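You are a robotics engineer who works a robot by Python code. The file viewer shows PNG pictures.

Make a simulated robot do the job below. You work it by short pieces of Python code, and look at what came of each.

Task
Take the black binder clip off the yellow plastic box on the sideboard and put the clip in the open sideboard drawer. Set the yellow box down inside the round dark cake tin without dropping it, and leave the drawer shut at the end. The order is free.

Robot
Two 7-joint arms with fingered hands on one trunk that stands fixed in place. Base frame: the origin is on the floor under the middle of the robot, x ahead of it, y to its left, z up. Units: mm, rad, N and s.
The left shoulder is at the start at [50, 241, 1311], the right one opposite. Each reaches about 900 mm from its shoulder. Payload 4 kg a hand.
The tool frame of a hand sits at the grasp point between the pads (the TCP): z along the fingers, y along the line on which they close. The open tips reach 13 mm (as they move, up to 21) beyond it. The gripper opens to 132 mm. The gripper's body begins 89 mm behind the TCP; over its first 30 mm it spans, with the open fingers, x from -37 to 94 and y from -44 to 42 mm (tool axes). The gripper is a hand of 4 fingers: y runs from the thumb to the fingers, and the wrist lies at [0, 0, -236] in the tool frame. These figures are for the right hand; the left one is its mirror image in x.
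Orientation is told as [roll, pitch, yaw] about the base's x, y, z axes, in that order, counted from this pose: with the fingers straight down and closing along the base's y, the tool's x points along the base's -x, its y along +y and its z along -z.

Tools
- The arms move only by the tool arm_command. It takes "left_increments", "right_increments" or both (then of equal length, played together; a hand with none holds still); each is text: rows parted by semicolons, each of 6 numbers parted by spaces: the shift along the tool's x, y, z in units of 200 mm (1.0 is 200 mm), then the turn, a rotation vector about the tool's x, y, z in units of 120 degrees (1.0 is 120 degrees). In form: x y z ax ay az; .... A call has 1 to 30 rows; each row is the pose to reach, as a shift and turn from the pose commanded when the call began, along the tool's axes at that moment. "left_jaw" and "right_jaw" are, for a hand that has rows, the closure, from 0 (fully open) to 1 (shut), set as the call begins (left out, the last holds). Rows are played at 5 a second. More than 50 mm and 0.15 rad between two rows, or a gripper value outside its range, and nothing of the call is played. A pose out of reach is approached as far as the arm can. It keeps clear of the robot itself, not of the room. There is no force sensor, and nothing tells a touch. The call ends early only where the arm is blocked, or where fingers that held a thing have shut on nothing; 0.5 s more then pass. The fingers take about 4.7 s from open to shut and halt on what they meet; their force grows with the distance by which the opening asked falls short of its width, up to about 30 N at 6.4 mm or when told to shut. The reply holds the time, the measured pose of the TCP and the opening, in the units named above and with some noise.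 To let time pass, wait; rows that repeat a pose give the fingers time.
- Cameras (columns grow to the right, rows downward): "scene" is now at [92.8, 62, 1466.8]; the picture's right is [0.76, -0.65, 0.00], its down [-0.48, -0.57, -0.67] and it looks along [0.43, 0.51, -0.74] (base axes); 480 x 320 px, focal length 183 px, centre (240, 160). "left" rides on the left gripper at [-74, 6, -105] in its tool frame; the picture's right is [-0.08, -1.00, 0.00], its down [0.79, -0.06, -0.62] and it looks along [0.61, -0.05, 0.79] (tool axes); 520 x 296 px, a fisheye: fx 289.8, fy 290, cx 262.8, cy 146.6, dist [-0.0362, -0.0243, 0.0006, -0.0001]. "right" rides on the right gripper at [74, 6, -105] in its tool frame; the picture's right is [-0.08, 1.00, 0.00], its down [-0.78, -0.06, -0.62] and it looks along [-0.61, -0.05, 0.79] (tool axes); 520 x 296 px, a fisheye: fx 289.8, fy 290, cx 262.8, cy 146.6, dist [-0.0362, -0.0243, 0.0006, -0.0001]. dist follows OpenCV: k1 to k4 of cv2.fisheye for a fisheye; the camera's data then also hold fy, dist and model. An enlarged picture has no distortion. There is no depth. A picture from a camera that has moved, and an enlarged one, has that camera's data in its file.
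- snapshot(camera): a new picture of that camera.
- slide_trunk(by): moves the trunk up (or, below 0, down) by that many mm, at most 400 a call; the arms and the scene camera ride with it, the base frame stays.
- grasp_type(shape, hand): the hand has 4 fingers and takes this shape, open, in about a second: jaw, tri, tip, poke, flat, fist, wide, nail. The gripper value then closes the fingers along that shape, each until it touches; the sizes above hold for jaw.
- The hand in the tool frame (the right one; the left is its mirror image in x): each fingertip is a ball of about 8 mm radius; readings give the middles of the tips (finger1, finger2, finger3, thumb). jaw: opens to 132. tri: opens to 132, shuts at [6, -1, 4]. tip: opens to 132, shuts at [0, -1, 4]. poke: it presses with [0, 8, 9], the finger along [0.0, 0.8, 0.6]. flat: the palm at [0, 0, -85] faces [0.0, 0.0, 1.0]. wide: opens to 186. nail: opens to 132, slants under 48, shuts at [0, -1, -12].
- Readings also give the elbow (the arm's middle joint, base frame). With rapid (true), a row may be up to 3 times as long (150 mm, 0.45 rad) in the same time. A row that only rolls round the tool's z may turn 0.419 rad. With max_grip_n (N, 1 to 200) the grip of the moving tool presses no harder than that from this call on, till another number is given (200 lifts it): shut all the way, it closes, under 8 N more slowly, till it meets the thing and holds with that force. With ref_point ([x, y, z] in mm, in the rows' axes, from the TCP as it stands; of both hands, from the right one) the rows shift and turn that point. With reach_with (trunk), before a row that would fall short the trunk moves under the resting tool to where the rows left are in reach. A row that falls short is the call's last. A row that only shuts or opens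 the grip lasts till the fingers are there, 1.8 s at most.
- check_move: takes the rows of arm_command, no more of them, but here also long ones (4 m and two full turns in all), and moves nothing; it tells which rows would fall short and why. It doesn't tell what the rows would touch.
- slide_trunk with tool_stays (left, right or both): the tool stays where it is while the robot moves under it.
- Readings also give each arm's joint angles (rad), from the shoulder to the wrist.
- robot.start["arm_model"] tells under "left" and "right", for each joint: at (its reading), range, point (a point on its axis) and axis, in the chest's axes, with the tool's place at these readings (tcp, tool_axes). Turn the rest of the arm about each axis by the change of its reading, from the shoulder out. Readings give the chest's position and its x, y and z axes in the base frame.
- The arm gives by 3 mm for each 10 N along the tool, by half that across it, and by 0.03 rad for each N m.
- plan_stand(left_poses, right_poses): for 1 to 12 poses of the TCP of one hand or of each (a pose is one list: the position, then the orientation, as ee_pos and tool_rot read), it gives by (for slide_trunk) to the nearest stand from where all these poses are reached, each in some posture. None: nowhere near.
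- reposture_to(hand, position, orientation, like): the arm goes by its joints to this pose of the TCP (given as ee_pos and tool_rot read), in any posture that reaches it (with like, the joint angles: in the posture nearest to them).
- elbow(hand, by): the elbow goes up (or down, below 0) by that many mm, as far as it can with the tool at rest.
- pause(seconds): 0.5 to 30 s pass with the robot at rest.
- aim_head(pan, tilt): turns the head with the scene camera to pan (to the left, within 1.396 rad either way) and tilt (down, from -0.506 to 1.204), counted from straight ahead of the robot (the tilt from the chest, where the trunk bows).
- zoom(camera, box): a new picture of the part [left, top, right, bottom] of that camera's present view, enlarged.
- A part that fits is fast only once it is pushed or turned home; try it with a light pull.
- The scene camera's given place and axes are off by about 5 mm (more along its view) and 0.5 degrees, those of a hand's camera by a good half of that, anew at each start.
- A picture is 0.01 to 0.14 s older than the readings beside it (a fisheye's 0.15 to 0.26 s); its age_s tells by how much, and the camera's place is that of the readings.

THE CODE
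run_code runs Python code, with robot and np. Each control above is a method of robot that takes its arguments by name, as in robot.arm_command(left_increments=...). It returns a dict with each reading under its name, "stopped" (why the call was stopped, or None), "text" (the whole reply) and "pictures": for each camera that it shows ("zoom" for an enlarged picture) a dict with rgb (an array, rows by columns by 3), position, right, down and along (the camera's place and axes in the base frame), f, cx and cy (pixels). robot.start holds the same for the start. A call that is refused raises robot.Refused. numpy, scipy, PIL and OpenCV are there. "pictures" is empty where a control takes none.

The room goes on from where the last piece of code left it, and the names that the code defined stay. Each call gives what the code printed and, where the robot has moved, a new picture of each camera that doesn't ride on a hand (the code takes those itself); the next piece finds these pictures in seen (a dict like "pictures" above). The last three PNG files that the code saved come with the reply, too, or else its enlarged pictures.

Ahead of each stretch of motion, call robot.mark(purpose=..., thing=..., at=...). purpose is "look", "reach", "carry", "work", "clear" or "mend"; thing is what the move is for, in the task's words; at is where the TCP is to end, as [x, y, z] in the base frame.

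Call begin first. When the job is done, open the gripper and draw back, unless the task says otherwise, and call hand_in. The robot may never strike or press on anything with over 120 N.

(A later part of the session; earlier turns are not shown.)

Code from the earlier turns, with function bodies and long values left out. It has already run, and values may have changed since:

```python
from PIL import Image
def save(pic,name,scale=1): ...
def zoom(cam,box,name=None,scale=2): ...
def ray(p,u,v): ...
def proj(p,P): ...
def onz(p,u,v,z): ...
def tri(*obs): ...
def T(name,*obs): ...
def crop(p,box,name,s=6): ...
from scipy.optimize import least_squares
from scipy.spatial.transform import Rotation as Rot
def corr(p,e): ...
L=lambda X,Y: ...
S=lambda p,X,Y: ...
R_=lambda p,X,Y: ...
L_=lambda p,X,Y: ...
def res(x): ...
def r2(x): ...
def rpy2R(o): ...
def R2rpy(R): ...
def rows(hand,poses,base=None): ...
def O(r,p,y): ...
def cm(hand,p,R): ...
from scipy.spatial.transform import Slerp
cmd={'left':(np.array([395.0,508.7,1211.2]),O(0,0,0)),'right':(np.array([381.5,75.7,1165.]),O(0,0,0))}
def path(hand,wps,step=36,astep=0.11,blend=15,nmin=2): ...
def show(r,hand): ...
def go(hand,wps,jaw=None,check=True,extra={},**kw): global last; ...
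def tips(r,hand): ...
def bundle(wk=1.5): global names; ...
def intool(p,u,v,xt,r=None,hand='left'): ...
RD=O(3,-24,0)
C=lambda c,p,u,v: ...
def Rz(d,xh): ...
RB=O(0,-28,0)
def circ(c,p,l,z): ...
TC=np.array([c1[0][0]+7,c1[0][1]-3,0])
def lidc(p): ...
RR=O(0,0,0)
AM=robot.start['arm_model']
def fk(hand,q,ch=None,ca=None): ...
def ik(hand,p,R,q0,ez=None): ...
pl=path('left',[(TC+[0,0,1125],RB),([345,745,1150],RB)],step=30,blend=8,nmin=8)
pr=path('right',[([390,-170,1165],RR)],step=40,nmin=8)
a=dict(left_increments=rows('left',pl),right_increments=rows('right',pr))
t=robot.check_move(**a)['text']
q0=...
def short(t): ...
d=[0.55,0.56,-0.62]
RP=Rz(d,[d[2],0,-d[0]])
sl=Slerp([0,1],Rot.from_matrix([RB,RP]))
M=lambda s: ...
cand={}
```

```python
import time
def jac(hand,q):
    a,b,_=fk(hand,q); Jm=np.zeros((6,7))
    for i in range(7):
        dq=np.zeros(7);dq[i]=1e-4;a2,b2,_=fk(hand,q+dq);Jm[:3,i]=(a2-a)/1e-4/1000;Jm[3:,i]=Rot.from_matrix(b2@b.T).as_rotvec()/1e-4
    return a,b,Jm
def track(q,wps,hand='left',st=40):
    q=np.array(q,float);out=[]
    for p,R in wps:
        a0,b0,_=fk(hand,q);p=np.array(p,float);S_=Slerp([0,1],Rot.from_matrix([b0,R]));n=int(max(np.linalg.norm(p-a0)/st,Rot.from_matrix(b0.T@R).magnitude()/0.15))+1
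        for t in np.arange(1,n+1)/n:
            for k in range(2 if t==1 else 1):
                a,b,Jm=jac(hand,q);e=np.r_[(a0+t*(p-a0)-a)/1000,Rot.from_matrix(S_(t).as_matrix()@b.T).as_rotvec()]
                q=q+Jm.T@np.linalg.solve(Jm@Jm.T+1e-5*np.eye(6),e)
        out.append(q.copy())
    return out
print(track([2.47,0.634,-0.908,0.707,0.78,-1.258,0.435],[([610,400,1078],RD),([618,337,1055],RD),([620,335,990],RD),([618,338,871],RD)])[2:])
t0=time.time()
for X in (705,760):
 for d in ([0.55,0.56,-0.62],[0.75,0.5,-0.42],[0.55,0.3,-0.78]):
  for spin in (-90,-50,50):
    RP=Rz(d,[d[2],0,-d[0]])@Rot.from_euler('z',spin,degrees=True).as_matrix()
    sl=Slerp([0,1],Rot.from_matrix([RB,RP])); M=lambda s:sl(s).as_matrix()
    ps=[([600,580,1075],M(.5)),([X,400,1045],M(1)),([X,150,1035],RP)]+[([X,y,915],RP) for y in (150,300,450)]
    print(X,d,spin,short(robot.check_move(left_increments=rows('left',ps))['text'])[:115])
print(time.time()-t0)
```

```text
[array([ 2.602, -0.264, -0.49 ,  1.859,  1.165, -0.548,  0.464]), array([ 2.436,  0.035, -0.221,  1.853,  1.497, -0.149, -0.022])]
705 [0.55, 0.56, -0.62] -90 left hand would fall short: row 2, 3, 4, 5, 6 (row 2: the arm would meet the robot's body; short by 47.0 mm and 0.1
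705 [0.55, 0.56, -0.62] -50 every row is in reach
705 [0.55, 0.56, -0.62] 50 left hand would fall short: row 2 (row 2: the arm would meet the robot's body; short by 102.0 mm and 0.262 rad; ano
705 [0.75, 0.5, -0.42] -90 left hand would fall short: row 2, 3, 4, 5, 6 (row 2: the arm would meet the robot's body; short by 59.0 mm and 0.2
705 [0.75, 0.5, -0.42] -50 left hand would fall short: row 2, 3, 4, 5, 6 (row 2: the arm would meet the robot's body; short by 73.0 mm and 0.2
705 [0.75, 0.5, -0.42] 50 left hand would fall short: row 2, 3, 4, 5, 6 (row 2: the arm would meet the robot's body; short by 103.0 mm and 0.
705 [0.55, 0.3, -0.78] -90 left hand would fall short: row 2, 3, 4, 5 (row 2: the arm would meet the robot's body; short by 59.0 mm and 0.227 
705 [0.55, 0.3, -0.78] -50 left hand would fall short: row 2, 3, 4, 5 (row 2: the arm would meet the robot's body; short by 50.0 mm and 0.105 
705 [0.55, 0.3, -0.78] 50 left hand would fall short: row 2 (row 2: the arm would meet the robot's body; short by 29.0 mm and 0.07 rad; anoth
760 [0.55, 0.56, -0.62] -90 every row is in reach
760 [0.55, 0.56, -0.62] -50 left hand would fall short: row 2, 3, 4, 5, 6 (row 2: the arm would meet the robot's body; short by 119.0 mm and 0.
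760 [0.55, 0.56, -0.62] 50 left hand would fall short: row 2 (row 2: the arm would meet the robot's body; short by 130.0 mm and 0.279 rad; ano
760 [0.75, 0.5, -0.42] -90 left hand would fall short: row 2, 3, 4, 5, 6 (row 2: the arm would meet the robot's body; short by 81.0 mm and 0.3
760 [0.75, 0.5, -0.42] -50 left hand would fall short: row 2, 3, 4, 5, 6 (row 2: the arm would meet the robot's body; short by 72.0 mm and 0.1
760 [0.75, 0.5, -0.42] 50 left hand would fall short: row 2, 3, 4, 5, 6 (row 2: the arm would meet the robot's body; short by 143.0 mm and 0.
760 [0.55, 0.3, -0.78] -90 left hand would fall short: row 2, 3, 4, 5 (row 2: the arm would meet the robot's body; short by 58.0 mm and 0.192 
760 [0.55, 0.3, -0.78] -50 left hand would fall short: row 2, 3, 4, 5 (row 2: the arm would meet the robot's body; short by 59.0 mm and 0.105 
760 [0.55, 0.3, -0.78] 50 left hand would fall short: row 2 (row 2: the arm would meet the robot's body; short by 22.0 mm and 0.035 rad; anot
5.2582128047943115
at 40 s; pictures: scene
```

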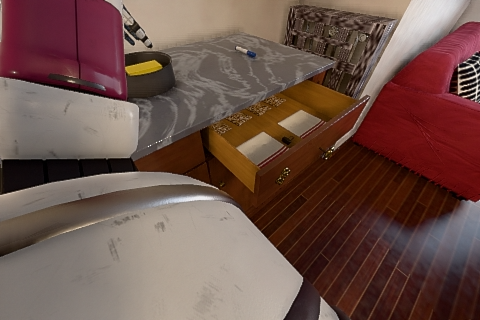

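```python
def mk(X,d,spin,m1=([600,580,1075],.5)):
    RP=Rz(d,[d[2],0,-d[0]])@Rot.from_euler('z',spin,degrees=True).as_matrix()
    sl=Slerp([0,1],Rot.from_matrix([RB,RP])); M=lambda s:sl(s).as_matrix()
    return [(m1[0],M(m1[1])),([X,400,1045],M(1)),([X,280,1040],M(1)),([X,150,1035],RP)]+[([X,y,915],RP) for y in (150,300,450)]
for spin in (-50,0,50,100):
    ps=mk(705,[0.55,0.56,-0.62],spin); print(spin,np.degrees(R2rpy(ps[-1][1])))
    for q in track(q0,ps): print('   ',q.round(2),fk('left',q)[2][3].round())
for ez in (1405,1415,1420):
    q1,e,J=ik('left',*fk('left',q0)[:2],q0+np.array([.15,0,.25,0,0,0,0]),ez); print('elbow up',q1.round(2),e,J[3])
    for q in track(q1,mk(705,[0.55,0.56,-0.62],0)): print('   ',q.round(2),fk('left',q)[2][3].round())
```

```text
-50 [-21.098 -48.365  72.82 ]
    [ 2.4  -0.11 -1.11  1.75  1.69 -0.85  0.32] [ 368.  231. 1361.]
    [ 2.24 -0.63 -0.93  1.68  1.29 -0.33  1.74] [ 353.   59. 1286.]
    [ 2.13 -0.92 -1.08  1.64  1.1  -0.51  2.19] [ 307.  -17. 1234.]
    [ 2.01 -1.11 -1.23  1.45  0.88 -0.74  2.62] [ 265.  -53. 1198.]
    [ 1.74 -1.08 -1.26  1.41  0.77 -0.56  2.85] [ 277.  -49. 1151.]
    [ 1.98 -0.82 -0.91  1.62  1.05 -0.21  2.28] [ 339.    7. 1202.]
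    [ 2.2  -0.24 -0.5   1.62  0.88  0.18  1.9 ] [ 402.  174. 1287.]
0 [ 34.046 -41.576  -0.   ]
    [ 2.38 -0.13 -1.13  1.71  1.58 -0.84  0.01] [ 372.  224. 1355.]
    [ 2.15 -0.67 -1.06  1.68  1.42 -0.42  0.8 ] [ 356.   48. 1262.]
    [ 2.06 -0.94 -1.18  1.64  1.17 -0.56  1.27] [ 307.  -20. 1220.]
    [ 1.95 -1.11 -1.32  1.45  0.93 -0.76  1.72] [ 265.  -55. 1190.]
    [ 1.69 -1.09 -1.33  1.41  0.83 -0.58  1.94] [ 275.  -50. 1144.]
    [ 1.93 -0.84 -0.98  1.62  1.17 -0.24  1.32] [ 336.    2. 1191.]
    [ 2.24 -0.15 -0.39  1.62  1.04  0.27  0.76] [ 401.  201. 1301.]
50 [ 51.44   -6.069 -39.666]
    [ 2.36 -0.14 -1.14  1.67  1.47 -0.83 -0.29] [ 374.  219. 1351.]
    [ 2.13 -0.68 -1.09  1.68  1.44 -0.44 -0.08] [ 357.   46. 1256.]
    [ 2.04 -0.94 -1.21  1.64  1.19 -0.57  0.39] [ 307.  -21. 1217.]
    [ 1.94 -1.12 -1.34  1.45  0.94 -0.77  0.84] [ 265.  -55. 1188.]
    [ 1.68 -1.09 -1.35  1.41  0.84 -0.58  1.06] [ 275.  -50. 1143.]
    [ 1.92 -0.85 -1.    1.62  1.2  -0.25  0.43] [ 336.    1. 1188.]
    [ 2.27 -0.08 -0.31  1.62  1.1   0.34 -0.24] [ 399.  223. 1309.]
100 [ 43.138  31.849 -73.87 ]
    [ 2.35 -0.15 -1.14  1.61  1.33 -0.83 -0.59] [ 377.  217. 1347.]
    [ 2.18 -0.66 -1.03  1.68  1.39 -0.4  -0.93] [ 355.   51. 1268.]
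    [ 2.08 -0.94 -1.16  1.64  1.16 -0.55 -0.46] [ 307.  -19. 1224.]
    [ 1.97 -1.11 -1.29  1.45  0.91 -0.76 -0.02] [ 265.  -54. 1192.]
    [ 1.71 -1.09 -1.31  1.41  0.81 -0.57  0.2 ] [ 276.  -50. 1146.]
    [ 1.95 -0.83 -0.96  1.62  1.14 -0.23 -0.4 ] [ 337.    3. 1194.]
    [ 2.22 -0.19 -0.43  1.62  0.99  0.23 -0.89] [ 402.  189. 1295.]
elbow up [ 2.78  0.5  -1.49  1.3   0.99 -1.39 -0.15] 0.00014921241717538052 [ 234.703  431.253 1405.003]
    [ 2.45 -0.09 -1.04  1.71  1.51 -0.74  0.02] [ 358.  236. 1374.]
    [ 2.21 -0.64 -0.98  1.68  1.35 -0.37  0.83] [ 355.   55. 1277.]
    [ 2.1  -0.93 -1.12  1.64  1.13 -0.53  1.3 ] [ 307.  -18. 1229.]
    [ 1.99 -1.11 -1.26  1.45  0.9  -0.75  1.74] [ 265.  -54. 1195.]
    [ 1.73 -1.08 -1.28  1.41  0.79 -0.57  1.96] [ 276.  -49. 1148.]
    [ 1.96 -0.82 -0.94  1.62  1.1  -0.22  1.37] [ 338.    5. 1198.]
    [ 2.21 -0.22 -0.47  1.62  0.93  0.2   0.95] [ 402.  180. 1291.]
elbow up [ 2.87  0.51 -1.42  1.3   0.87 -1.32 -0.1 ] 0.0007568300811664617 [ 212.314  433.656 1414.977]
    [ 2.55 -0.02 -0.92  1.71  1.38 -0.62  0.04] [ 336.  258. 1398.]
    [ 2.26 -0.61 -0.9   1.68  1.27 -0.32  0.87] [ 353.   62. 1290.]
    [ 2.14 -0.92 -1.07  1.64  1.09 -0.51  1.32] [ 307.  -16. 1236.]
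    [ 2.02 -1.1  -1.22  1.45  0.87 -0.74  1.75] [ 265.  -53. 1199.]
    [ 1.75 -1.08 -1.25  1.41  0.76 -0.56  1.98] [ 277.  -49. 1152.]
    [ 1.98 -0.81 -0.9   1.62  1.03 -0.2   1.42] [ 340.    7. 1204.]
    [ 2.2  -0.24 -0.5   1.62  0.86  0.18  1.06] [ 403.  172. 1286.]
elbow up [ 2.93  0.52 -1.38  1.3   0.79 -1.28 -0.06] 0.0018474037445504095 [ 196.927  436.055 1419.944]
    [ 2.62  0.03 -0.84  1.71  1.28 -0.53  0.08] [ 321.  273. 1411.]
    [ 2.27 -0.61 -0.89  1.68  1.25 -0.31  0.88] [ 353.   63. 1293.]
    [ 2.14 -0.92 -1.06  1.64  1.08 -0.5   1.33] [ 307.  -16. 1237.]
    [ 2.03 -1.1  -1.21  1.45  0.86 -0.74  1.76] [ 265.  -53. 1200.]
    [ 1.76 -1.08 -1.24  1.41  0.76 -0.56  1.98] [ 278.  -49. 1153.]
    [ 1.99 -0.81 -0.89  1.62  1.02 -0.2   1.43] [ 340.    8. 1205.]
    [ 2.19 -0.25 -0.51  1.62  0.84  0.17  1.08] [ 403.  171. 1285.]
at 40 s; pictures: none, as the robot has not moved
```

```python
rng=np.random.default_rng(0); good=[]; t0=time.time(); n=0
while time.time()-t0<45:
    X=rng.choice([570,700,715,730]); dy=rng.uniform(.42,.62); dx=rng.uniform(.35,.58); d=[dx,dy,-np.sqrt(1-dx*dx-dy*dy)]
    RP=Rz(d,[d[2],0,-d[0]]); off=RP@np.array([0,46,5.])+[0,8,0]
    sl=Slerp([0,1],Rot.from_matrix([RB,RP])); M=lambda s:sl(s).as_matrix()
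    mx=rng.uniform(560,700); my=rng.uniform(380,540); s=rng.uniform(0,1)
    wps=[([mx,my,1062],M(s)),(np.array([X,195,1050])-off,RP),(np.array([X,200,920])-off,RP)]
    ps=path('left',wps,step=40,blend=14)
    if len(ps)>28: continue
    t=robot.check_move(left_increments=rows('left',ps+[(np.array([X,485,920])-off,RP)]))['text']; n+=1
    if 'every row' in t: good.append((X,d,mx,my,s,wps,RP,off)); print(len(good)-1,X,np.round(d,2),round(mx),round(my),round(s,2),len(ps))
print(n,len(good))
```

```text
0 570 [ 0.48  0.61 -0.63] 596 419 0.89 23
154 1
at 40 s; pictures: scene
```

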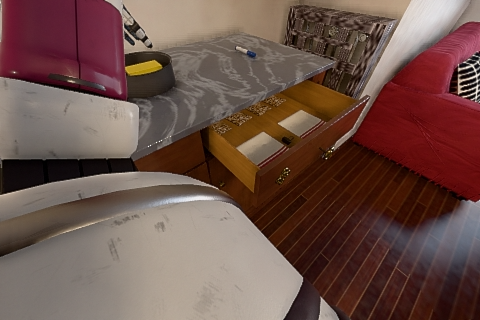

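```python
def trial(X,dx,dy,mx,my,s,mz=1062):
    d=[dx,dy,-np.sqrt(1-dx*dx-dy*dy)]
    RP=Rz(d,[d[2],0,-d[0]]); off=RP@np.array([0,46,5.])+[0,8,0]
    M=lambda s:RB@Rot.from_rotvec(s*Rot.from_matrix(RB.T@RP).as_rotvec()).as_matrix()
    wps=[([mx,my,mz],M(s)),(np.array([X,195,1050])-off,RP),(np.array([X,200,920])-off,RP)]
    ps=path('left',wps,step=40,blend=14)
    if len(ps)>29: return None
    t=robot.check_move(left_increments=rows('left',ps+[(np.array([X,485,920])-off,RP)]))['text']
    return 'every row' in t,wps,RP,off,t,ps
t0=time.time(); n=0; bad=[]; good2=[]
while time.time()-t0<50:
    prm=(rng.choice([550,570]),rng.uniform(.2,.55),rng.uniform(.5,.78),rng.uniform(480,640),rng.uniform(380,560),rng.uniform(.75,1.1))
    o=trial(*prm); n+=1
    if o and o[0]: good2.append(prm); print(len(good2)-1,np.round(prm,2))
    elif o: bad.append((prm,o[4]))
print(n)
for p,t in bad[:8]: print(np.round(p,2),t[:190])
```

```text
143
[570.     0.37   0.74 480.61 499.87   1.02] left hand would fall short: row 7, 8, 9, 10, 11, 12, 13, 14, 15, 16, 17, 18, 19, 20, 21, 22, 23 (row 7: the arm would meet the robot's body; short by 13.0 mm and 0.035 rad; another posture o
[570.     0.31   0.74 480.03 493.78   0.86] left hand would fall short: row 8, 9, 10, 11, 12, 13, 14, 15, 16, 17, 18, 19, 20, 21, 22, 23 (row 8: the arm would meet the robot's body; short by 38.0 mm and 0.087 rad; another posture of t
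[570.     0.29   0.56 580.19 469.45   0.82] left hand would fall short: row 9, 13, 22, 23, 24 (row 9: the arm would meet the robot's body; short by 27.0 mm and 0.035 rad; another posture of the arm reaches the last pose; with reach_wi
[570.     0.51   0.75 567.93 507.1    0.91] left hand would fall short: row 8, 9, 10, 11, 12, 13, 14, 15, 16, 17, 18, 19, 20, 21, 22, 23, 24 (row 8: the arm would meet the robot's body; short by 9.0 mm and 0.017 rad; another posture o
[570.     0.49   0.71 518.9  384.41   0.98] left hand would fall short: row 8, 9, 10, 11, 12, 13, 14, 15, 16, 17, 18, 19, 20, 21, 22, 23 (row 8: the arm would meet the robot's body; short by 20.0 mm and 0.035 rad; another posture of t
[570.     0.34   0.75 617.58 476.08   0.88] left hand would fall short: row 8, 10, 17, 18, 19, 20, 21, 22, 23, 24 (row 8: the arm would meet the robot's body; short by 18.0 mm and 0.035 rad; another posture of the arm reaches the last
[570.     0.45   0.69 614.79 483.92   0.93] left hand would fall short: row 10, 11, 12, 13, 14, 15, 16, 17, 18, 19, 20, 21, 22, 23, 24 (row 10: the arm would meet the robot's body; short by 36.0 mm and 0.07 rad; another posture of the
[570.     0.38   0.75 538.68 531.54   0.93] left hand would fall short: row 8, 9, 10, 11, 12, 13, 14, 15, 16, 17, 18, 19, 20, 21, 22, 23 (row 8: the arm would meet the robot's body; short by 34.0 mm and 0.087 rad; another posture of t
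at 40 s; pictures: scene
```

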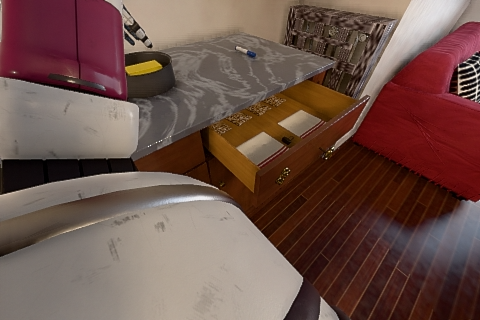

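```python
d=[0.55,0.5,-0.67]; RP=Rz(d,[d[2],0,-d[0]]); off=RP@np.array([0,46,5.])+[0,8,0]
M=lambda s:RB@Rot.from_rotvec(s*Rot.from_matrix(RB.T@RP).as_rotvec()).as_matrix()
for A_,s in (([560,600,1130],.3),([600,560,1110],.6),([600,560,1110],1),([640,520,1100],.7),([640,480,1100],.4),([680,480,1090],.7),([620,420,1085],0)):
    ok=short(robot.check_move(left_increments=rows('left',path('left',[(A_,M(s))],step=40)))['text'])[:60]
    qa=track(q0,[(A_,M(s))])[0]; print(A_,s,ok,qa.round(2))
    for zt_,ez in ((1040,1330),(1060,1330),(1060,1300)):
        q1,e,J=ik('left',np.array([705,195,zt_])-off,RP,np.array([2.3,0.1,0.8,1.5,1.4,1.3,-0.1]),ez)
        A=np.array([fk('left',qa+t*(q1-qa))[0] for t in np.linspace(0,1,11)])
        print('    ',zt_,ez,q1.round(2),A[[2,4,5,6,7,8,9]].round().astype(int).tolist())
```

```text
[560, 600, 1130] 0.3 every row is in reach [ 2.46 -0.02 -1.26  1.59  1.37 -1.11  0.07]
     1040 1330 [ 2.32  0.02  0.72  1.41  1.53  1.23 -0.1 ] [[659, 553, 1046], [734, 464, 990], [757, 409, 975], [769, 352, 968], [771, 294, 970], [763, 239, 981], [744, 189, 999]]
     1060 1330 [ 2.31  0.06  0.8   1.41  1.49  1.3  -0.14] [[660, 552, 1041], [735, 460, 984], [758, 404, 970], [771, 345, 966], [773, 288, 973], [764, 233, 989], [745, 185, 1014]]
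     1060 1300 [ 2.2   0.15  0.98  1.41  1.33  1.45 -0.17] [[657, 549, 1016], [729, 446, 943], [751, 385, 928], [764, 323, 927], [766, 265, 941], [759, 214, 967], [742, 173, 1002]]
[600, 560, 1110] 0.6 every row is in reach [ 2.4  -0.21 -1.19  1.73  1.53 -0.88  0.1 ]
     1040 1330 [ 2.32  0.02  0.72  1.41  1.53  1.23 -0.1 ] [[666, 514, 1016], [716, 429, 955], [732, 378, 940], [743, 325, 937], [747, 273, 945], [744, 224, 963], [734, 180, 990]]
     1060 1330 [ 2.31  0.06  0.8   1.41  1.49  1.3  -0.14] [[665, 513, 1011], [716, 425, 948], [733, 372, 935], [744, 318, 935], [748, 265, 947], [745, 217, 971], [734, 176, 1004]]
     1060 1300 [ 2.2   0.15  0.98  1.41  1.33  1.45 -0.17] [[660, 508, 985], [706, 410, 908], [723, 352, 894], [734, 294, 897], [740, 240, 917], [739, 196, 950], [731, 163, 994]]
[600, 560, 1110] 1 every row is in reach [ 2.37 -0.34 -1.15  1.86  1.74 -0.64  0.01]
     1040 1330 [ 2.32  0.02  0.72  1.41  1.53  1.23 -0.1 ] [[646, 512, 1006], [684, 427, 938], [700, 375, 922], [712, 321, 918], [721, 268, 928], [724, 219, 951], [723, 178, 984]]
     1060 1330 [ 2.31  0.06  0.8   1.41  1.49  1.3  -0.14] [[645, 511, 1000], [684, 422, 931], [700, 368, 916], [712, 313, 916], [721, 260, 931], [725, 212, 959], [724, 173, 998]]
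     1060 1300 [ 2.2   0.15  0.98  1.41  1.33  1.45 -0.17] [[638, 506, 974], [672, 406, 892], [687, 347, 876], [701, 287, 880], [712, 233, 901], [719, 189, 939], [721, 159, 988]]
[640, 520, 1100] 0.7 every row is in reach [ 2.33 -0.33 -1.16  1.71  1.56 -0.8   0.23]
     1040 1330 [ 2.32  0.02  0.72  1.41  1.53  1.23 -0.1 ] [[688, 479, 1004], [723, 402, 943], [734, 355, 928], [741, 306, 926], [743, 259, 936], [740, 214, 956], [731, 176, 987]]
     1060 1330 [ 2.31  0.06  0.8   1.41  1.49  1.3  -0.14] [[687, 478, 999], [722, 398, 936], [734, 349, 923], [742, 299, 924], [744, 251, 938], [741, 208, 965], [732, 172, 1001]]
     1060 1300 [ 2.2   0.15  0.98  1.41  1.33  1.45 -0.17] [[681, 475, 973], [711, 383, 896], [722, 329, 882], [730, 275, 886], [735, 226, 908], [735, 186, 944], [729, 158, 991]]
[640, 480, 1100] 0.4 every row is in reach [ 2.36 -0.33 -1.15  1.68  1.48 -0.97  0.29]
     1040 1330 [ 2.32  0.02  0.72  1.41  1.53  1.23 -0.1 ] [[696, 446, 1008], [735, 376, 949], [747, 333, 935], [753, 289, 933], [753, 246, 942], [747, 206, 961], [735, 172, 989]]
     1060 1330 [ 2.31  0.06  0.8   1.41  1.49  1.3  -0.14] [[696, 445, 1002], [735, 372, 942], [747, 327, 931], [754, 282, 932], [754, 238, 945], [748, 200, 970], [736, 168, 1004]]
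     1060 1300 [ 2.2   0.15  0.98  1.41  1.33  1.45 -0.17] [[689, 442, 977], [724, 358, 902], [736, 307, 889], [743, 258, 894], [745, 214, 914], [742, 178, 949], [733, 155, 994]]
[680, 480, 1090] 0.7 left hand would fall short: row 12 (row 12: the arm would me [ 2.27 -0.4  -1.15  1.62  1.52 -0.78  0.41]
     1040 1330 [ 2.32  0.02  0.72  1.41  1.53  1.23 -0.1 ] [[718, 447, 998], [742, 378, 938], [749, 336, 925], [752, 292, 924], [750, 249, 934], [744, 208, 955], [733, 173, 986]]
     1060 1330 [ 2.31  0.06  0.8   1.41  1.49  1.3  -0.14] [[717, 446, 992], [742, 374, 932], [749, 331, 920], [752, 285, 922], [751, 242, 937], [745, 202, 963], [734, 169, 1000]]
     1060 1300 [ 2.2   0.15  0.98  1.41  1.33  1.45 -0.17] [[711, 444, 966], [730, 361, 891], [736, 312, 879], [740, 262, 884], [741, 217, 905], [738, 181, 942], [730, 156, 990]]
[620, 420, 1085] 0 every row is in reach [ 2.41 -0.35 -1.09  1.73  1.43 -1.14  0.27]
     1040 1330 [ 2.32  0.02  0.72  1.41  1.53  1.23 -0.1 ] [[682, 394, 997], [729, 333, 943], [743, 297, 932], [752, 259, 932], [754, 223, 942], [749, 191, 962], [736, 164, 991]]
     1060 1330 [ 2.31  0.06  0.8   1.41  1.49  1.3  -0.14] [[682, 392, 991], [729, 329, 937], [744, 290, 928], [753, 251, 931], [755, 215, 946], [750, 184, 972], [737, 160, 1005]]
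     1060 1300 [ 2.2   0.15  0.98  1.41  1.33  1.45 -0.17] [[676, 389, 967], [717, 314, 898], [732, 269, 888], [741, 226, 895], [746, 190, 917], [744, 162, 952], [734, 147, 996]]
at 40 s; pictures: scene
```

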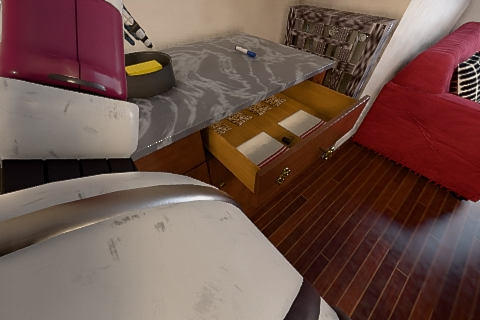

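```python
HP=np.array([[x,y,z] for x in (-33,33) for y,z in ((46,13),(66,-13),(68,-42))]+[[x,y,z] for x in (-10,10) for y,z in ((-48,13),(-70,-42))],float)
def clear(qa,qb):
    best=(1e9,None);A=[]
    for t in np.linspace(0,1,21):
        a,b,J=fk('left',qa+t*(qb-qa));A.append(a);W=a+HP@b.T
        h=np.where(np.hypot(W[:,0]-317,W[:,1]-767)<125,1085,np.where(W[:,1]>430,1013,978))
        c=(W[:,2]-h).min()
        if c<best[0]: best=(round(c),a.round())
    return best,np.array(A)
plans={}
for i,(A_,s,q3) in enumerate([(A_,s,q3) for A_ in ([600,500,1100],[640,460,1090],[660,440,1080]) for s in (.3,.6) for q3 in (-.4,-.1)]):
    lo,hi=np.array(AM['left']['range']).T
    q1,e,J=ik('left',np.array([705,195,1045])-off,RP,np.array([2.3,0.1,0.8,1.5,1.4,1.3,-0.1]),1300)
    qm=(q0+q1)/2
    def f(q):
        a,b,J=fk('left',q); return list(a-A_)+list(Rot.from_matrix(M(s).T@b).as_rotvec()*300)+[(q[2]-q3)*100]
    so=least_squares(f,qm,bounds=(lo,hi)); qa=so.x
    c1_,A1=clear(q0,qa);c2_,A2=clear(qa,q1); plans[i]=(A_,M(s),qa,q1)
    print(i,A_,s,qa.round(2),round(so.cost,1),fk('left',qa)[2][3].round(),c1_,c2_,A1[10].round(),A2[10].round())
print(q0,q1)
for q in track(q1,[(np.array([705,y,z])-off,RP) for y,z in ((200,920),(300,920),(400,920),(485,920))]): print(q.round(2),fk('left',q)[2][[3,5]].round().tolist())
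```

```text
0 [600, 500, 1100] 0.3 [ 2.96  0.3  -0.4   1.75 -0.03 -0.41  1.13] 0.0 [ 223.  353. 1454.] (-43, array([ 443.,  657., 1066.])) (19, array([ 717.,  145., 1031.])) [ 443.  657. 1066.] [ 813.  261. 1145.]
1 [600, 500, 1100] 0.3 [ 2.97  0.48 -0.21  1.69 -0.6  -0.51  1.6 ] 206.7 [ 216.  405. 1433.] (-77, array([ 430.,  641., 1027.])) (19, array([ 717.,  145., 1031.])) [ 416.  650. 1029.] [ 826.  231. 1193.]
2 [600, 500, 1100] 0.6 [ 2.95  0.2  -0.4   1.86 -0.35 -0.23  1.54] 0.0 [ 230.  320. 1462.] (-39, array([ 432.,  660., 1061.])) (19, array([ 717.,  145., 1031.])) [ 418.  669. 1062.] [ 808.  232. 1144.]
3 [600, 500, 1100] 0.6 [ 2.97  0.39 -0.22  1.81 -1.05 -0.41  2.13] 184.3 [ 220.  378. 1445.] (-67, array([ 377.,  663., 1027.])) (19, array([ 717.,  145., 1031.])) [ 377.  663. 1027.] [ 815.  186. 1187.]
4 [640, 460, 1090] 0.3 [ 2.82  0.14 -0.4   1.69  0.29 -0.41  0.99] 0.0 [ 269.  301. 1445.] (-15, array([ 458.,  673., 1095.])) (19, array([ 717.,  145., 1031.])) [ 488.  648. 1088.] [ 812.  239. 1097.]
5 [640, 460, 1090] 0.3 [ 2.91  0.47 -0.1   1.69 -0.74 -0.5   1.8 ] 0.0 [ 233.  398. 1428.] (-82, array([ 423.,  640., 1020.])) (19, array([ 717.,  145., 1031.])) [ 423.  640. 1020.] [ 826.  195. 1190.]
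6 [640, 460, 1090] 0.6 [ 2.81  0.04 -0.4   1.78  0.12 -0.23  1.25] 0.0 [ 274.  265. 1447.] (-14, array([ 462.,  667., 1091.])) (19, array([ 717.,  145., 1031.])) [ 477.  655. 1088.] [ 805.  220. 1092.]
7 [640, 460, 1090] 0.6 [ 2.9   0.38 -0.1   1.78 -1.15 -0.45  2.29] 0.0 [ 240.  372. 1438.] (-73, array([ 390.,  652., 1022.])) (19, array([ 717.,  145., 1031.])) [ 390.  652. 1022.] [ 814.  150. 1182.]
8 [660, 440, 1080] 0.3 [ 2.75  0.08 -0.4   1.65  0.42 -0.42  0.95] 0.0 [ 290.  279. 1435.] (-3, array([ 458.,  683., 1107.])) (19, array([ 717.,  145., 1031.])) [ 508.  643. 1095.] [ 812.  228. 1075.]
9 [660, 440, 1080] 0.3 [ 2.83  0.38 -0.1   1.65 -0.62 -0.46  1.76] 0.0 [ 259.  372. 1427.] (-73, array([ 443.,  641., 1028.])) (19, array([ 717.,  145., 1031.])) [ 443.  641. 1028.] [ 830.  185. 1168.]
10 [660, 440, 1080] 0.6 [ 2.75 -0.03 -0.4   1.74  0.27 -0.24  1.19] 0.0 [ 294.  243. 1435.] (0, array([ 451.,  687., 1107.])) (19, array([ 717.,  145., 1031.])) [ 500.  649. 1096.] [ 804.  212. 1070.]
11 [660, 440, 1080] 0.6 [ 2.83  0.3  -0.1   1.74  2.08  0.4  -0.86] 0.0 [ 265.  343. 1436.] (31, array([ 441.,  751., 1140.])) (12, array([ 714.,  223., 1026.])) [ 612.  693. 1138.] [ 705.  283. 1032.]
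[ 2.709  0.496 -1.545  1.3    1.079 -1.447 -0.188] [ 2.206  0.132  0.932  1.413  1.347  1.407 -0.136]
[2.   0.09 0.83 1.39 1.21 1.31 0.04] [[426.0, 249.0, 1232.0], [587.0, 32.0, 1064.0]]
[2.07 0.3  0.75 1.54 1.11 1.21 0.03] [[412.0, 323.0, 1248.0], [587.0, 132.0, 1064.0]]
[ 2.12  0.5   0.66  1.59  1.01  1.1  -0.04] [[386.0, 390.0, 1253.0], [587.0, 232.0, 1064.0]]
[ 2.15  0.65  0.59  1.57  0.95  0.98 -0.13] [[358.0, 436.0, 1250.0], [587.0, 317.0, 1064.0]]
at 40 s; pictures: none, as the robot has not moved
```

```python
E1_=np.array([705,190,1062])-off
q1,e,J=ik('left',E1_,RP,np.array([2.3,0.1,0.8,1.5,1.4,1.3,-0.1]),1300)
A_=np.array([660,430,1095.]); s=.6
def f(q):
    a,b,J=fk('left',q); return list(a-A_)+list(Rot.from_matrix(M(s).T@b).as_rotvec()*300)+[(q[2]+0.08)*100]
so=least_squares(f,plans[11][2],bounds=(lo,hi)); qa=so.x
c1_,A1=clear(q0,qa);c2_,A2=clear(qa,q1); print(qa,so.cost,c1_,c2_); print(A1[::2].round().tolist(),A2[::2].round().tolist(),q1)
if c1_[0]>25 and c2_[0]>20:
    robot.mark(purpose='reach',thing='sideboard drawer',at=(np.array([705,205,920])-off).round().tolist())
    try:
        r=robot.reposture_to(hand='left',position=A_.tolist(),orientation=R2rpy(M(s)).tolist(),like=qa.tolist()); last=r; show(r,'left'); cmd['left']=(A_,M(s))
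        qa2=np.array(r['left_joint angles']); print(clear(qa2,q1)[0])
        wps=[(np.array([705,190,1050])-off,RP),(np.array([705,200,920])-off,RP)]
        print(short(robot.check_move(left_increments=rows('left',path('left',wps,step=40,blend=14)+[(np.array([705,485,920])-off,RP)]))['text']))
        for q in track(qa2,wps): print(q.round(2),fk('left',q)[2][[3,5]].round().tolist())
    except robot.Refused as ex: print(ex)
```

```text
[ 2.853  0.284 -0.08   1.736  2.125  0.44  -0.894] 1.6369528278050003e-25 (33, array([ 411.,  751., 1143.])) (27, array([ 714.,  212., 1041.]))
[[345.0, 745.0, 1149.0], [411.0, 751.0, 1143.0], [474.0, 749.0, 1143.0], [530.0, 738.0, 1146.0], [578.0, 719.0, 1149.0], [617.0, 692.0, 1149.0], [646.0, 657.0, 1144.0], [667.0, 612.0, 1135.0], [677.0, 558.0, 1123.0], [675.0, 497.0, 1109.0], [660.0, 430.0, 1095.0]] [[660.0, 430.0, 1095.0], [671.0, 397.0, 1081.0], [681.0, 365.0, 1069.0], [690.0, 334.0, 1059.0], [698.0, 302.0, 1051.0], [704.0, 271.0, 1046.0], [710.0, 241.0, 1042.0], [714.0, 212.0, 1041.0], [716.0, 185.0, 1042.0], [717.0, 161.0, 1044.0], [717.0, 140.0, 1048.0]] [ 2.202  0.141  0.99   1.396  1.334  1.456 -0.171]
stopped: None
time: 43.0
left_ee_pos: [659.9, 428.7, 1095.3]
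left_tool_rot: [0.304, -0.607, 0.015]
left_finger_gap: 75.5
left_shape: jaw
left_fingertips: [[-23.2, 45.2, 5.2], [-0.4, 45.8, 4.4], [23.4, 46.7, 5.1], [0.1, -47.7, 3.9]]
left_joint angles: [2.859, 0.319, -0.044, 1.738, 2.054, 0.478, -0.848]
left_elbow: [256.5, 350.4, 1437.7]
chest position: [71.0, -0.6, 1159.6]
(33, array([ 718.,  174., 1046.]))
every row is in reach
[ 2.53 -0.41  0.15  1.4   2.24  0.76 -0.31] [[328.0, 98.0, 1362.0], [587.0, 22.0, 1194.0]]
[ 2.27 -0.53 -0.03  1.39  2.14  0.59 -0.05] [[360.0, 68.0, 1284.0], [587.0, 32.0, 1064.0]]
at 43 s; pictures: scene
```

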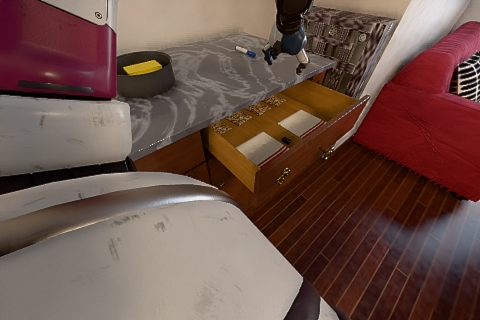

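```python
sz27=zoom('scene',[200,60,380,210],'z1.png')
r=robot.reposture_to(hand='left',position=E1_.tolist(),orientation=R2rpy(RP).tolist(),like=q1.tolist()); last=r; show(r,'left'); cmd['left']=(E1_,RP)
if r['stopped'] is None:
    r=go('left',[(np.array([705,192,960])-off,RP),(np.array([705,208,920])-off,RP)],step=34,blend=12)
    lz28=zoom('left',[60,0,460,296],'z2.png')
    sz28=zoom('scene',[280,90,400,170],'z3.png')
```

```text
stopped: None
time: 45.1
left_ee_pos: [717.9, 139.0, 1047.7]
left_tool_rot: [0.527, -0.69, -0.003]
left_finger_gap: 75.5
left_shape: jaw
left_fingertips: [[-23.2, 45.2, 5.2], [-0.4, 45.8, 4.4], [23.4, 46.7, 5.1], [0.1, -47.7, 3.9]]
left_joint angles: [2.208, 0.136, 0.984, 1.395, 1.337, 1.454, -0.169]
left_elbow: [404.7, 261.3, 1302.9]
chest position: [70.9, 0.4, 1160.1]
6 rows; cmd [716.835 157.655 905.583] [ 0.523 -0.687 -0.   ]
stopped: None
time: 46.8
left_ee_pos: [715.5, 157.6, 904.7]
left_tool_rot: [0.527, -0.688, -0.005]
left_finger_gap: 75.5
left_shape: jaw
left_fingertips: [[-23.2, 45.2, 5.2], [-0.4, 45.8, 4.4], [23.4, 46.7, 5.1], [0.1, -47.7, 3.9]]
left_joint angles: [1.998, 0.122, 0.85, 1.412, 1.171, 1.326, 0.037]
left_elbow: [426.6, 261.9, 1229.9]
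left joints allow a turn about the tool's z of: [2.967, -4.014]
chest position: [70.5, 0.3, 1160.2]
at 47 s; pictures: scene, z1.png, z2.png, z3.png
```

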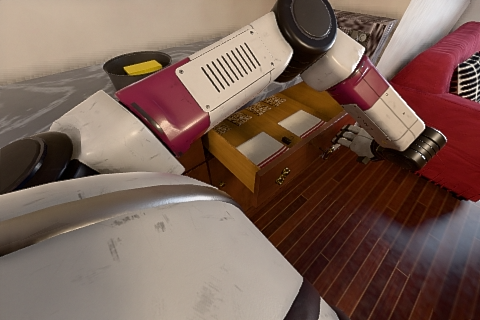

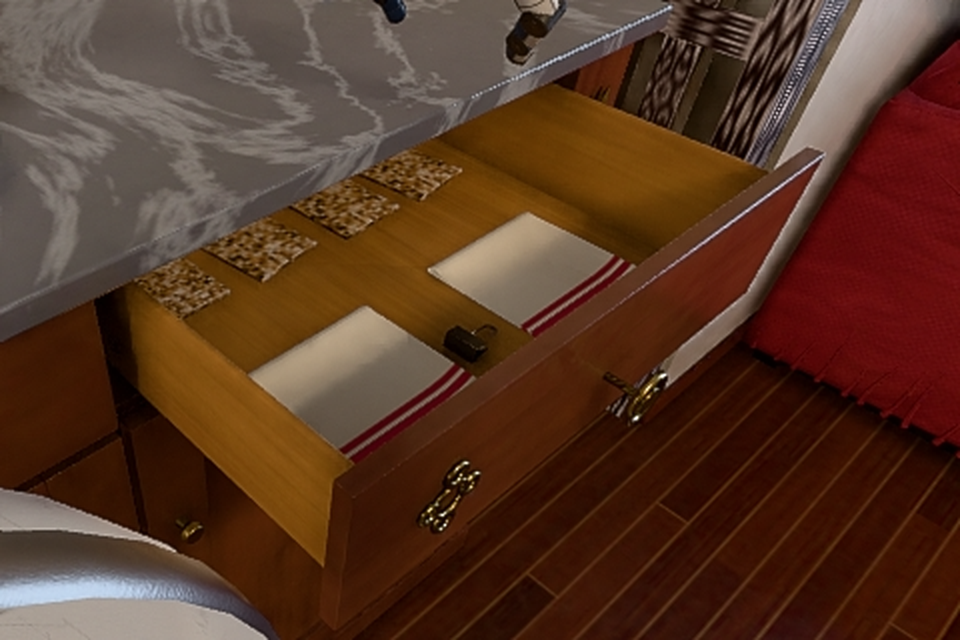

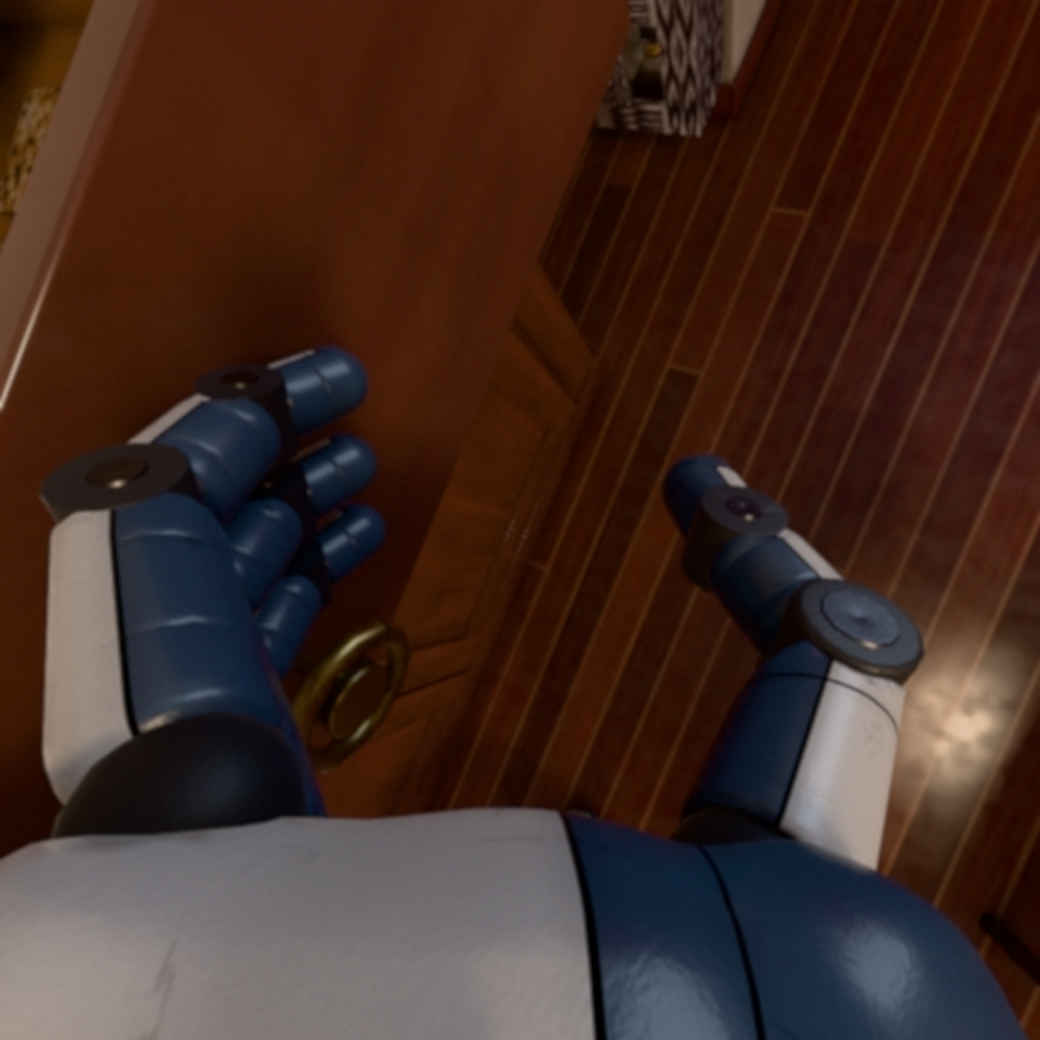

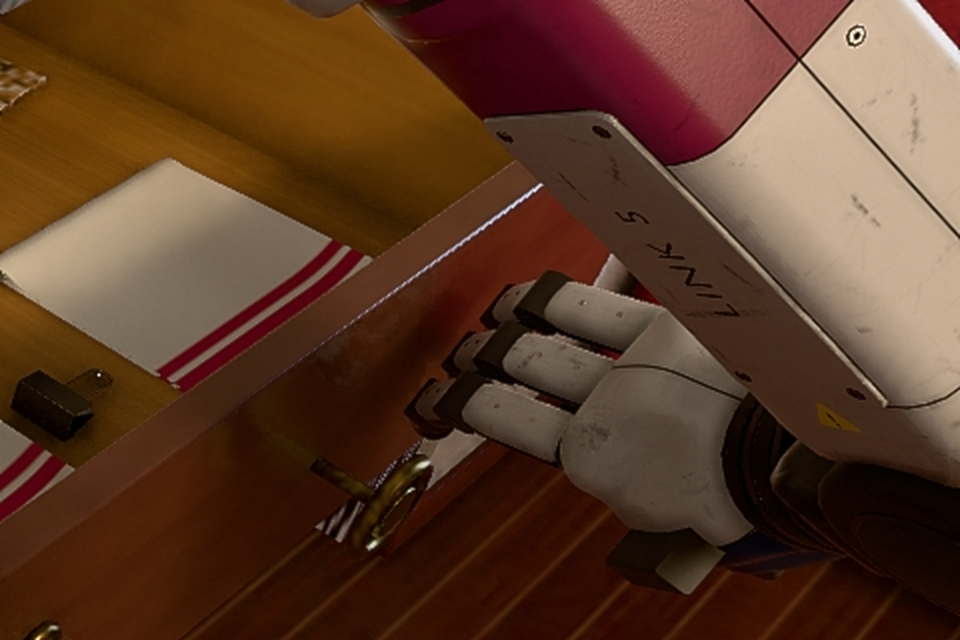

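```python
robot.mark(purpose='work',thing='sideboard drawer',at=[747,427,882])
r=go('left',[([747,161,882],RP),([747,412,882],RP)],step=20,blend=4)
sz29=zoom('scene',[170,70,350,190],'z1.png')
lz29=zoom('left',[60,0,460,296],'z2.png')
rz29=zoom('right',[420,20,520,160],'z3.png')
```

```text
17 rows; cmd [747. 412. 882.] [ 0.523 -0.687 -0.   ]
stopped: None
time: 50.6
left_ee_pos: [746.3, 407.9, 882.4]
left_tool_rot: [0.528, -0.688, -0.005]
left_finger_gap: 76.7
left_shape: jaw
left_fingertips: [[-23.2, 45.2, 5.2], [-0.4, 45.8, 4.4], [23.4, 46.7, 5.1], [0.1, -47.7, 3.9]]
left_joint angles: [2.021, 0.564, 0.667, 1.414, 0.97, 0.983, -0.154]
left_elbow: [383.4, 407.0, 1222.7]
left joints allow a turn about the tool's z of: [3.142, -3.491]
chest position: [70.7, 0.3, 1159.7]
at 51 s; pictures: scene, z1.png, z2.png, z3.png
```

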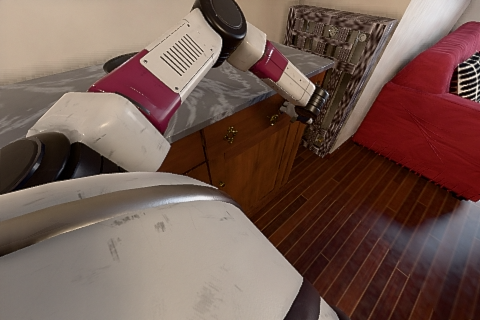

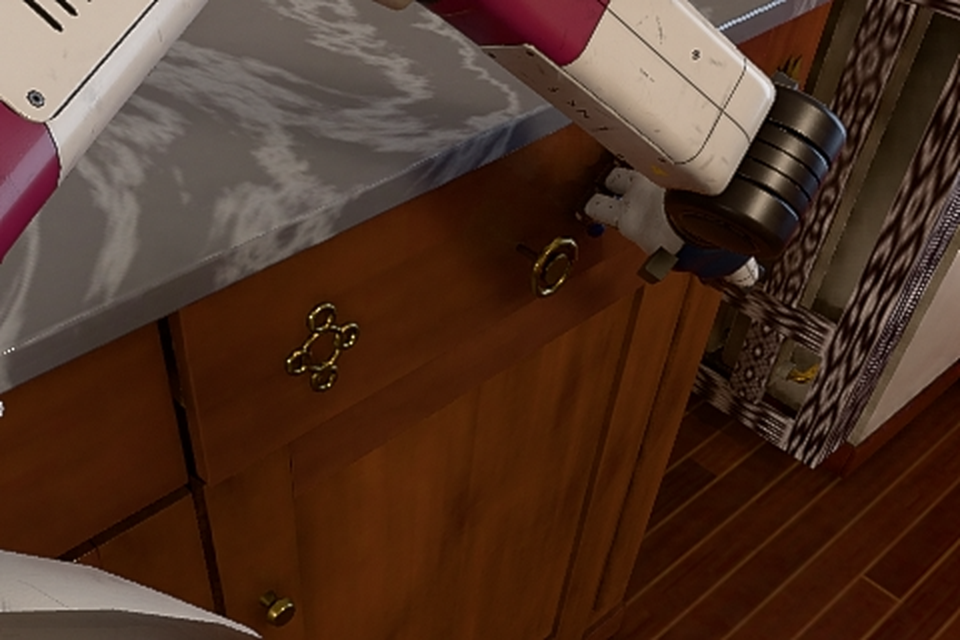

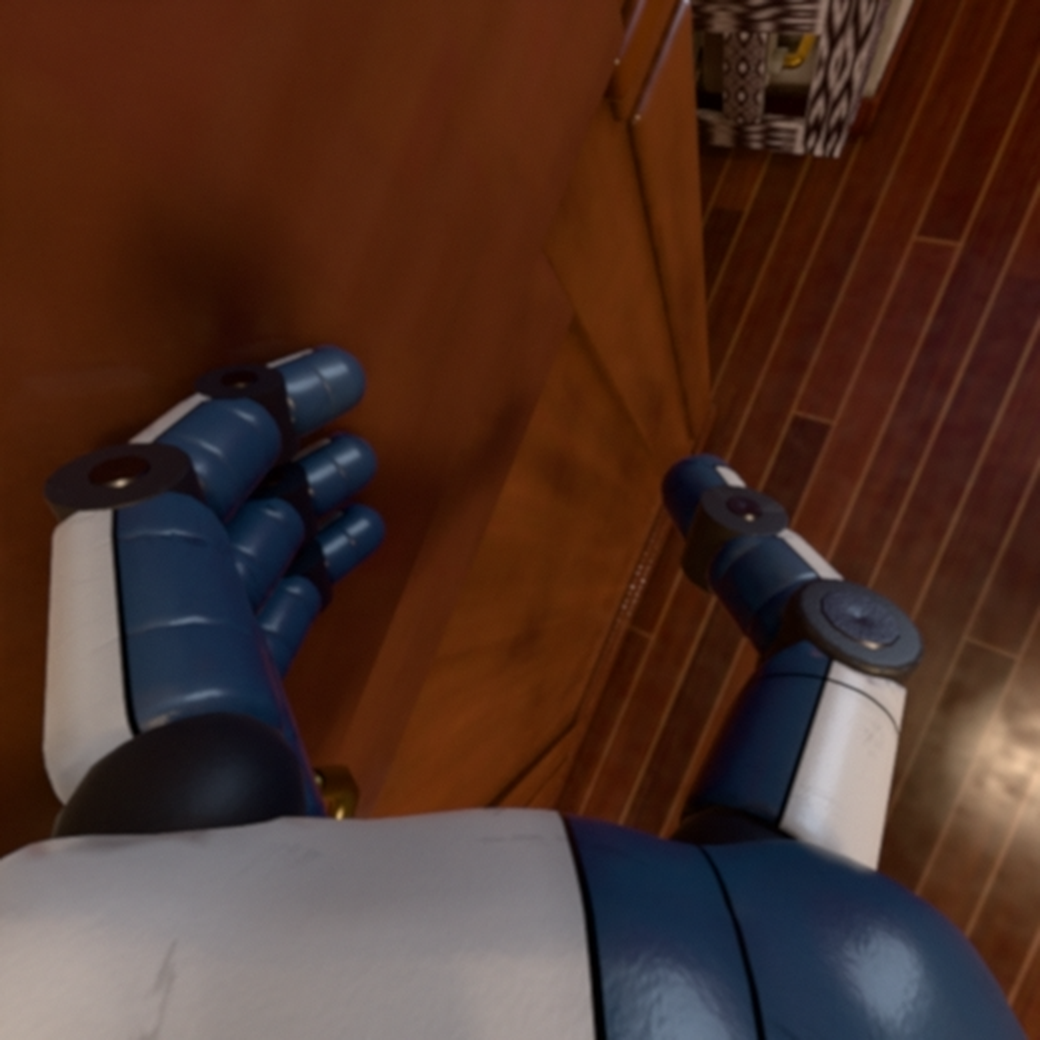

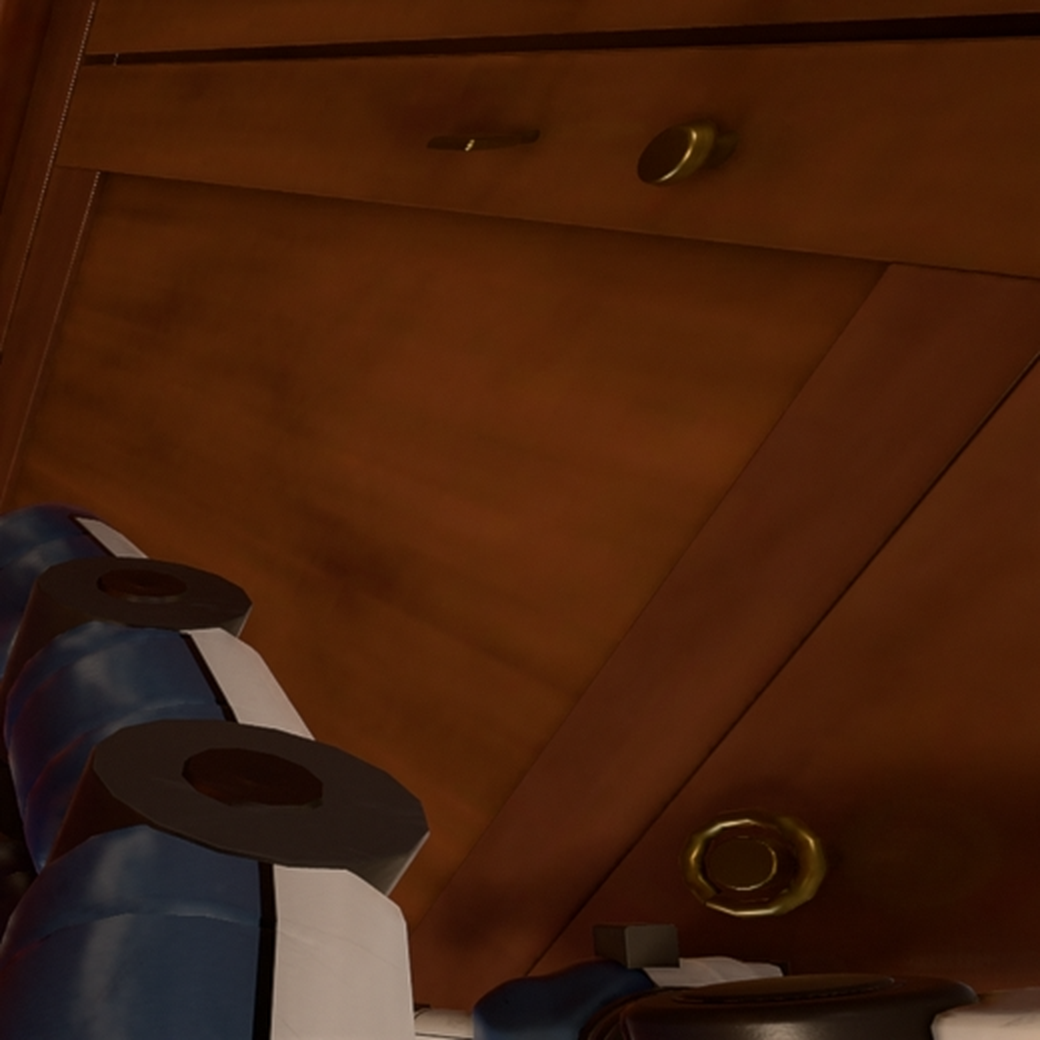

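```python
def onx(p,u,v,x):
    o,d=ray(p,u,v); return o+d*(x-o[0])/d[0]
print('adj',onz(*C('scene',sz29,188,482),827.7),'front',onz(*C('scene',sz29,207,486),827.7))
print('orn',onx(*C('scene',sz29,322,347),447.8),onz(*C('scene',sz29,322,347),905.5),'before',onx(*C('scene',sz27,449,497),447.8),onz(*C('scene',sz27,449,497),905.5))
def bright(p,name,g=2.2):
    Image.fromarray(np.clip(p['rgb'].astype(float)*g,0,255).astype(np.uint8)).resize((p['rgb'].shape[1]*2,p['rgb'].shape[0]*2),Image.LANCZOS).save(name)
sz30=zoom('scene',[171,124,243,172]); bright(sz30,'z1.png')
sz31=zoom('scene',[265,80,325,120]); bright(sz31,'z2.png',1.6)
rz30=zoom('right',[300,0,520,296]); bright(rz30,'z3.png',1.6)
```

```text
adj [346.735 479.889 827.7  ] front [354.405 468.545 827.7  ]
orn [447.8   457.332 904.413] [447.019 456.285 905.5  ] before [447.8   222.278 903.607] [446.442 221.545 905.5  ]
at 51 s; pictures: z1.png, z2.png, z3.png
```

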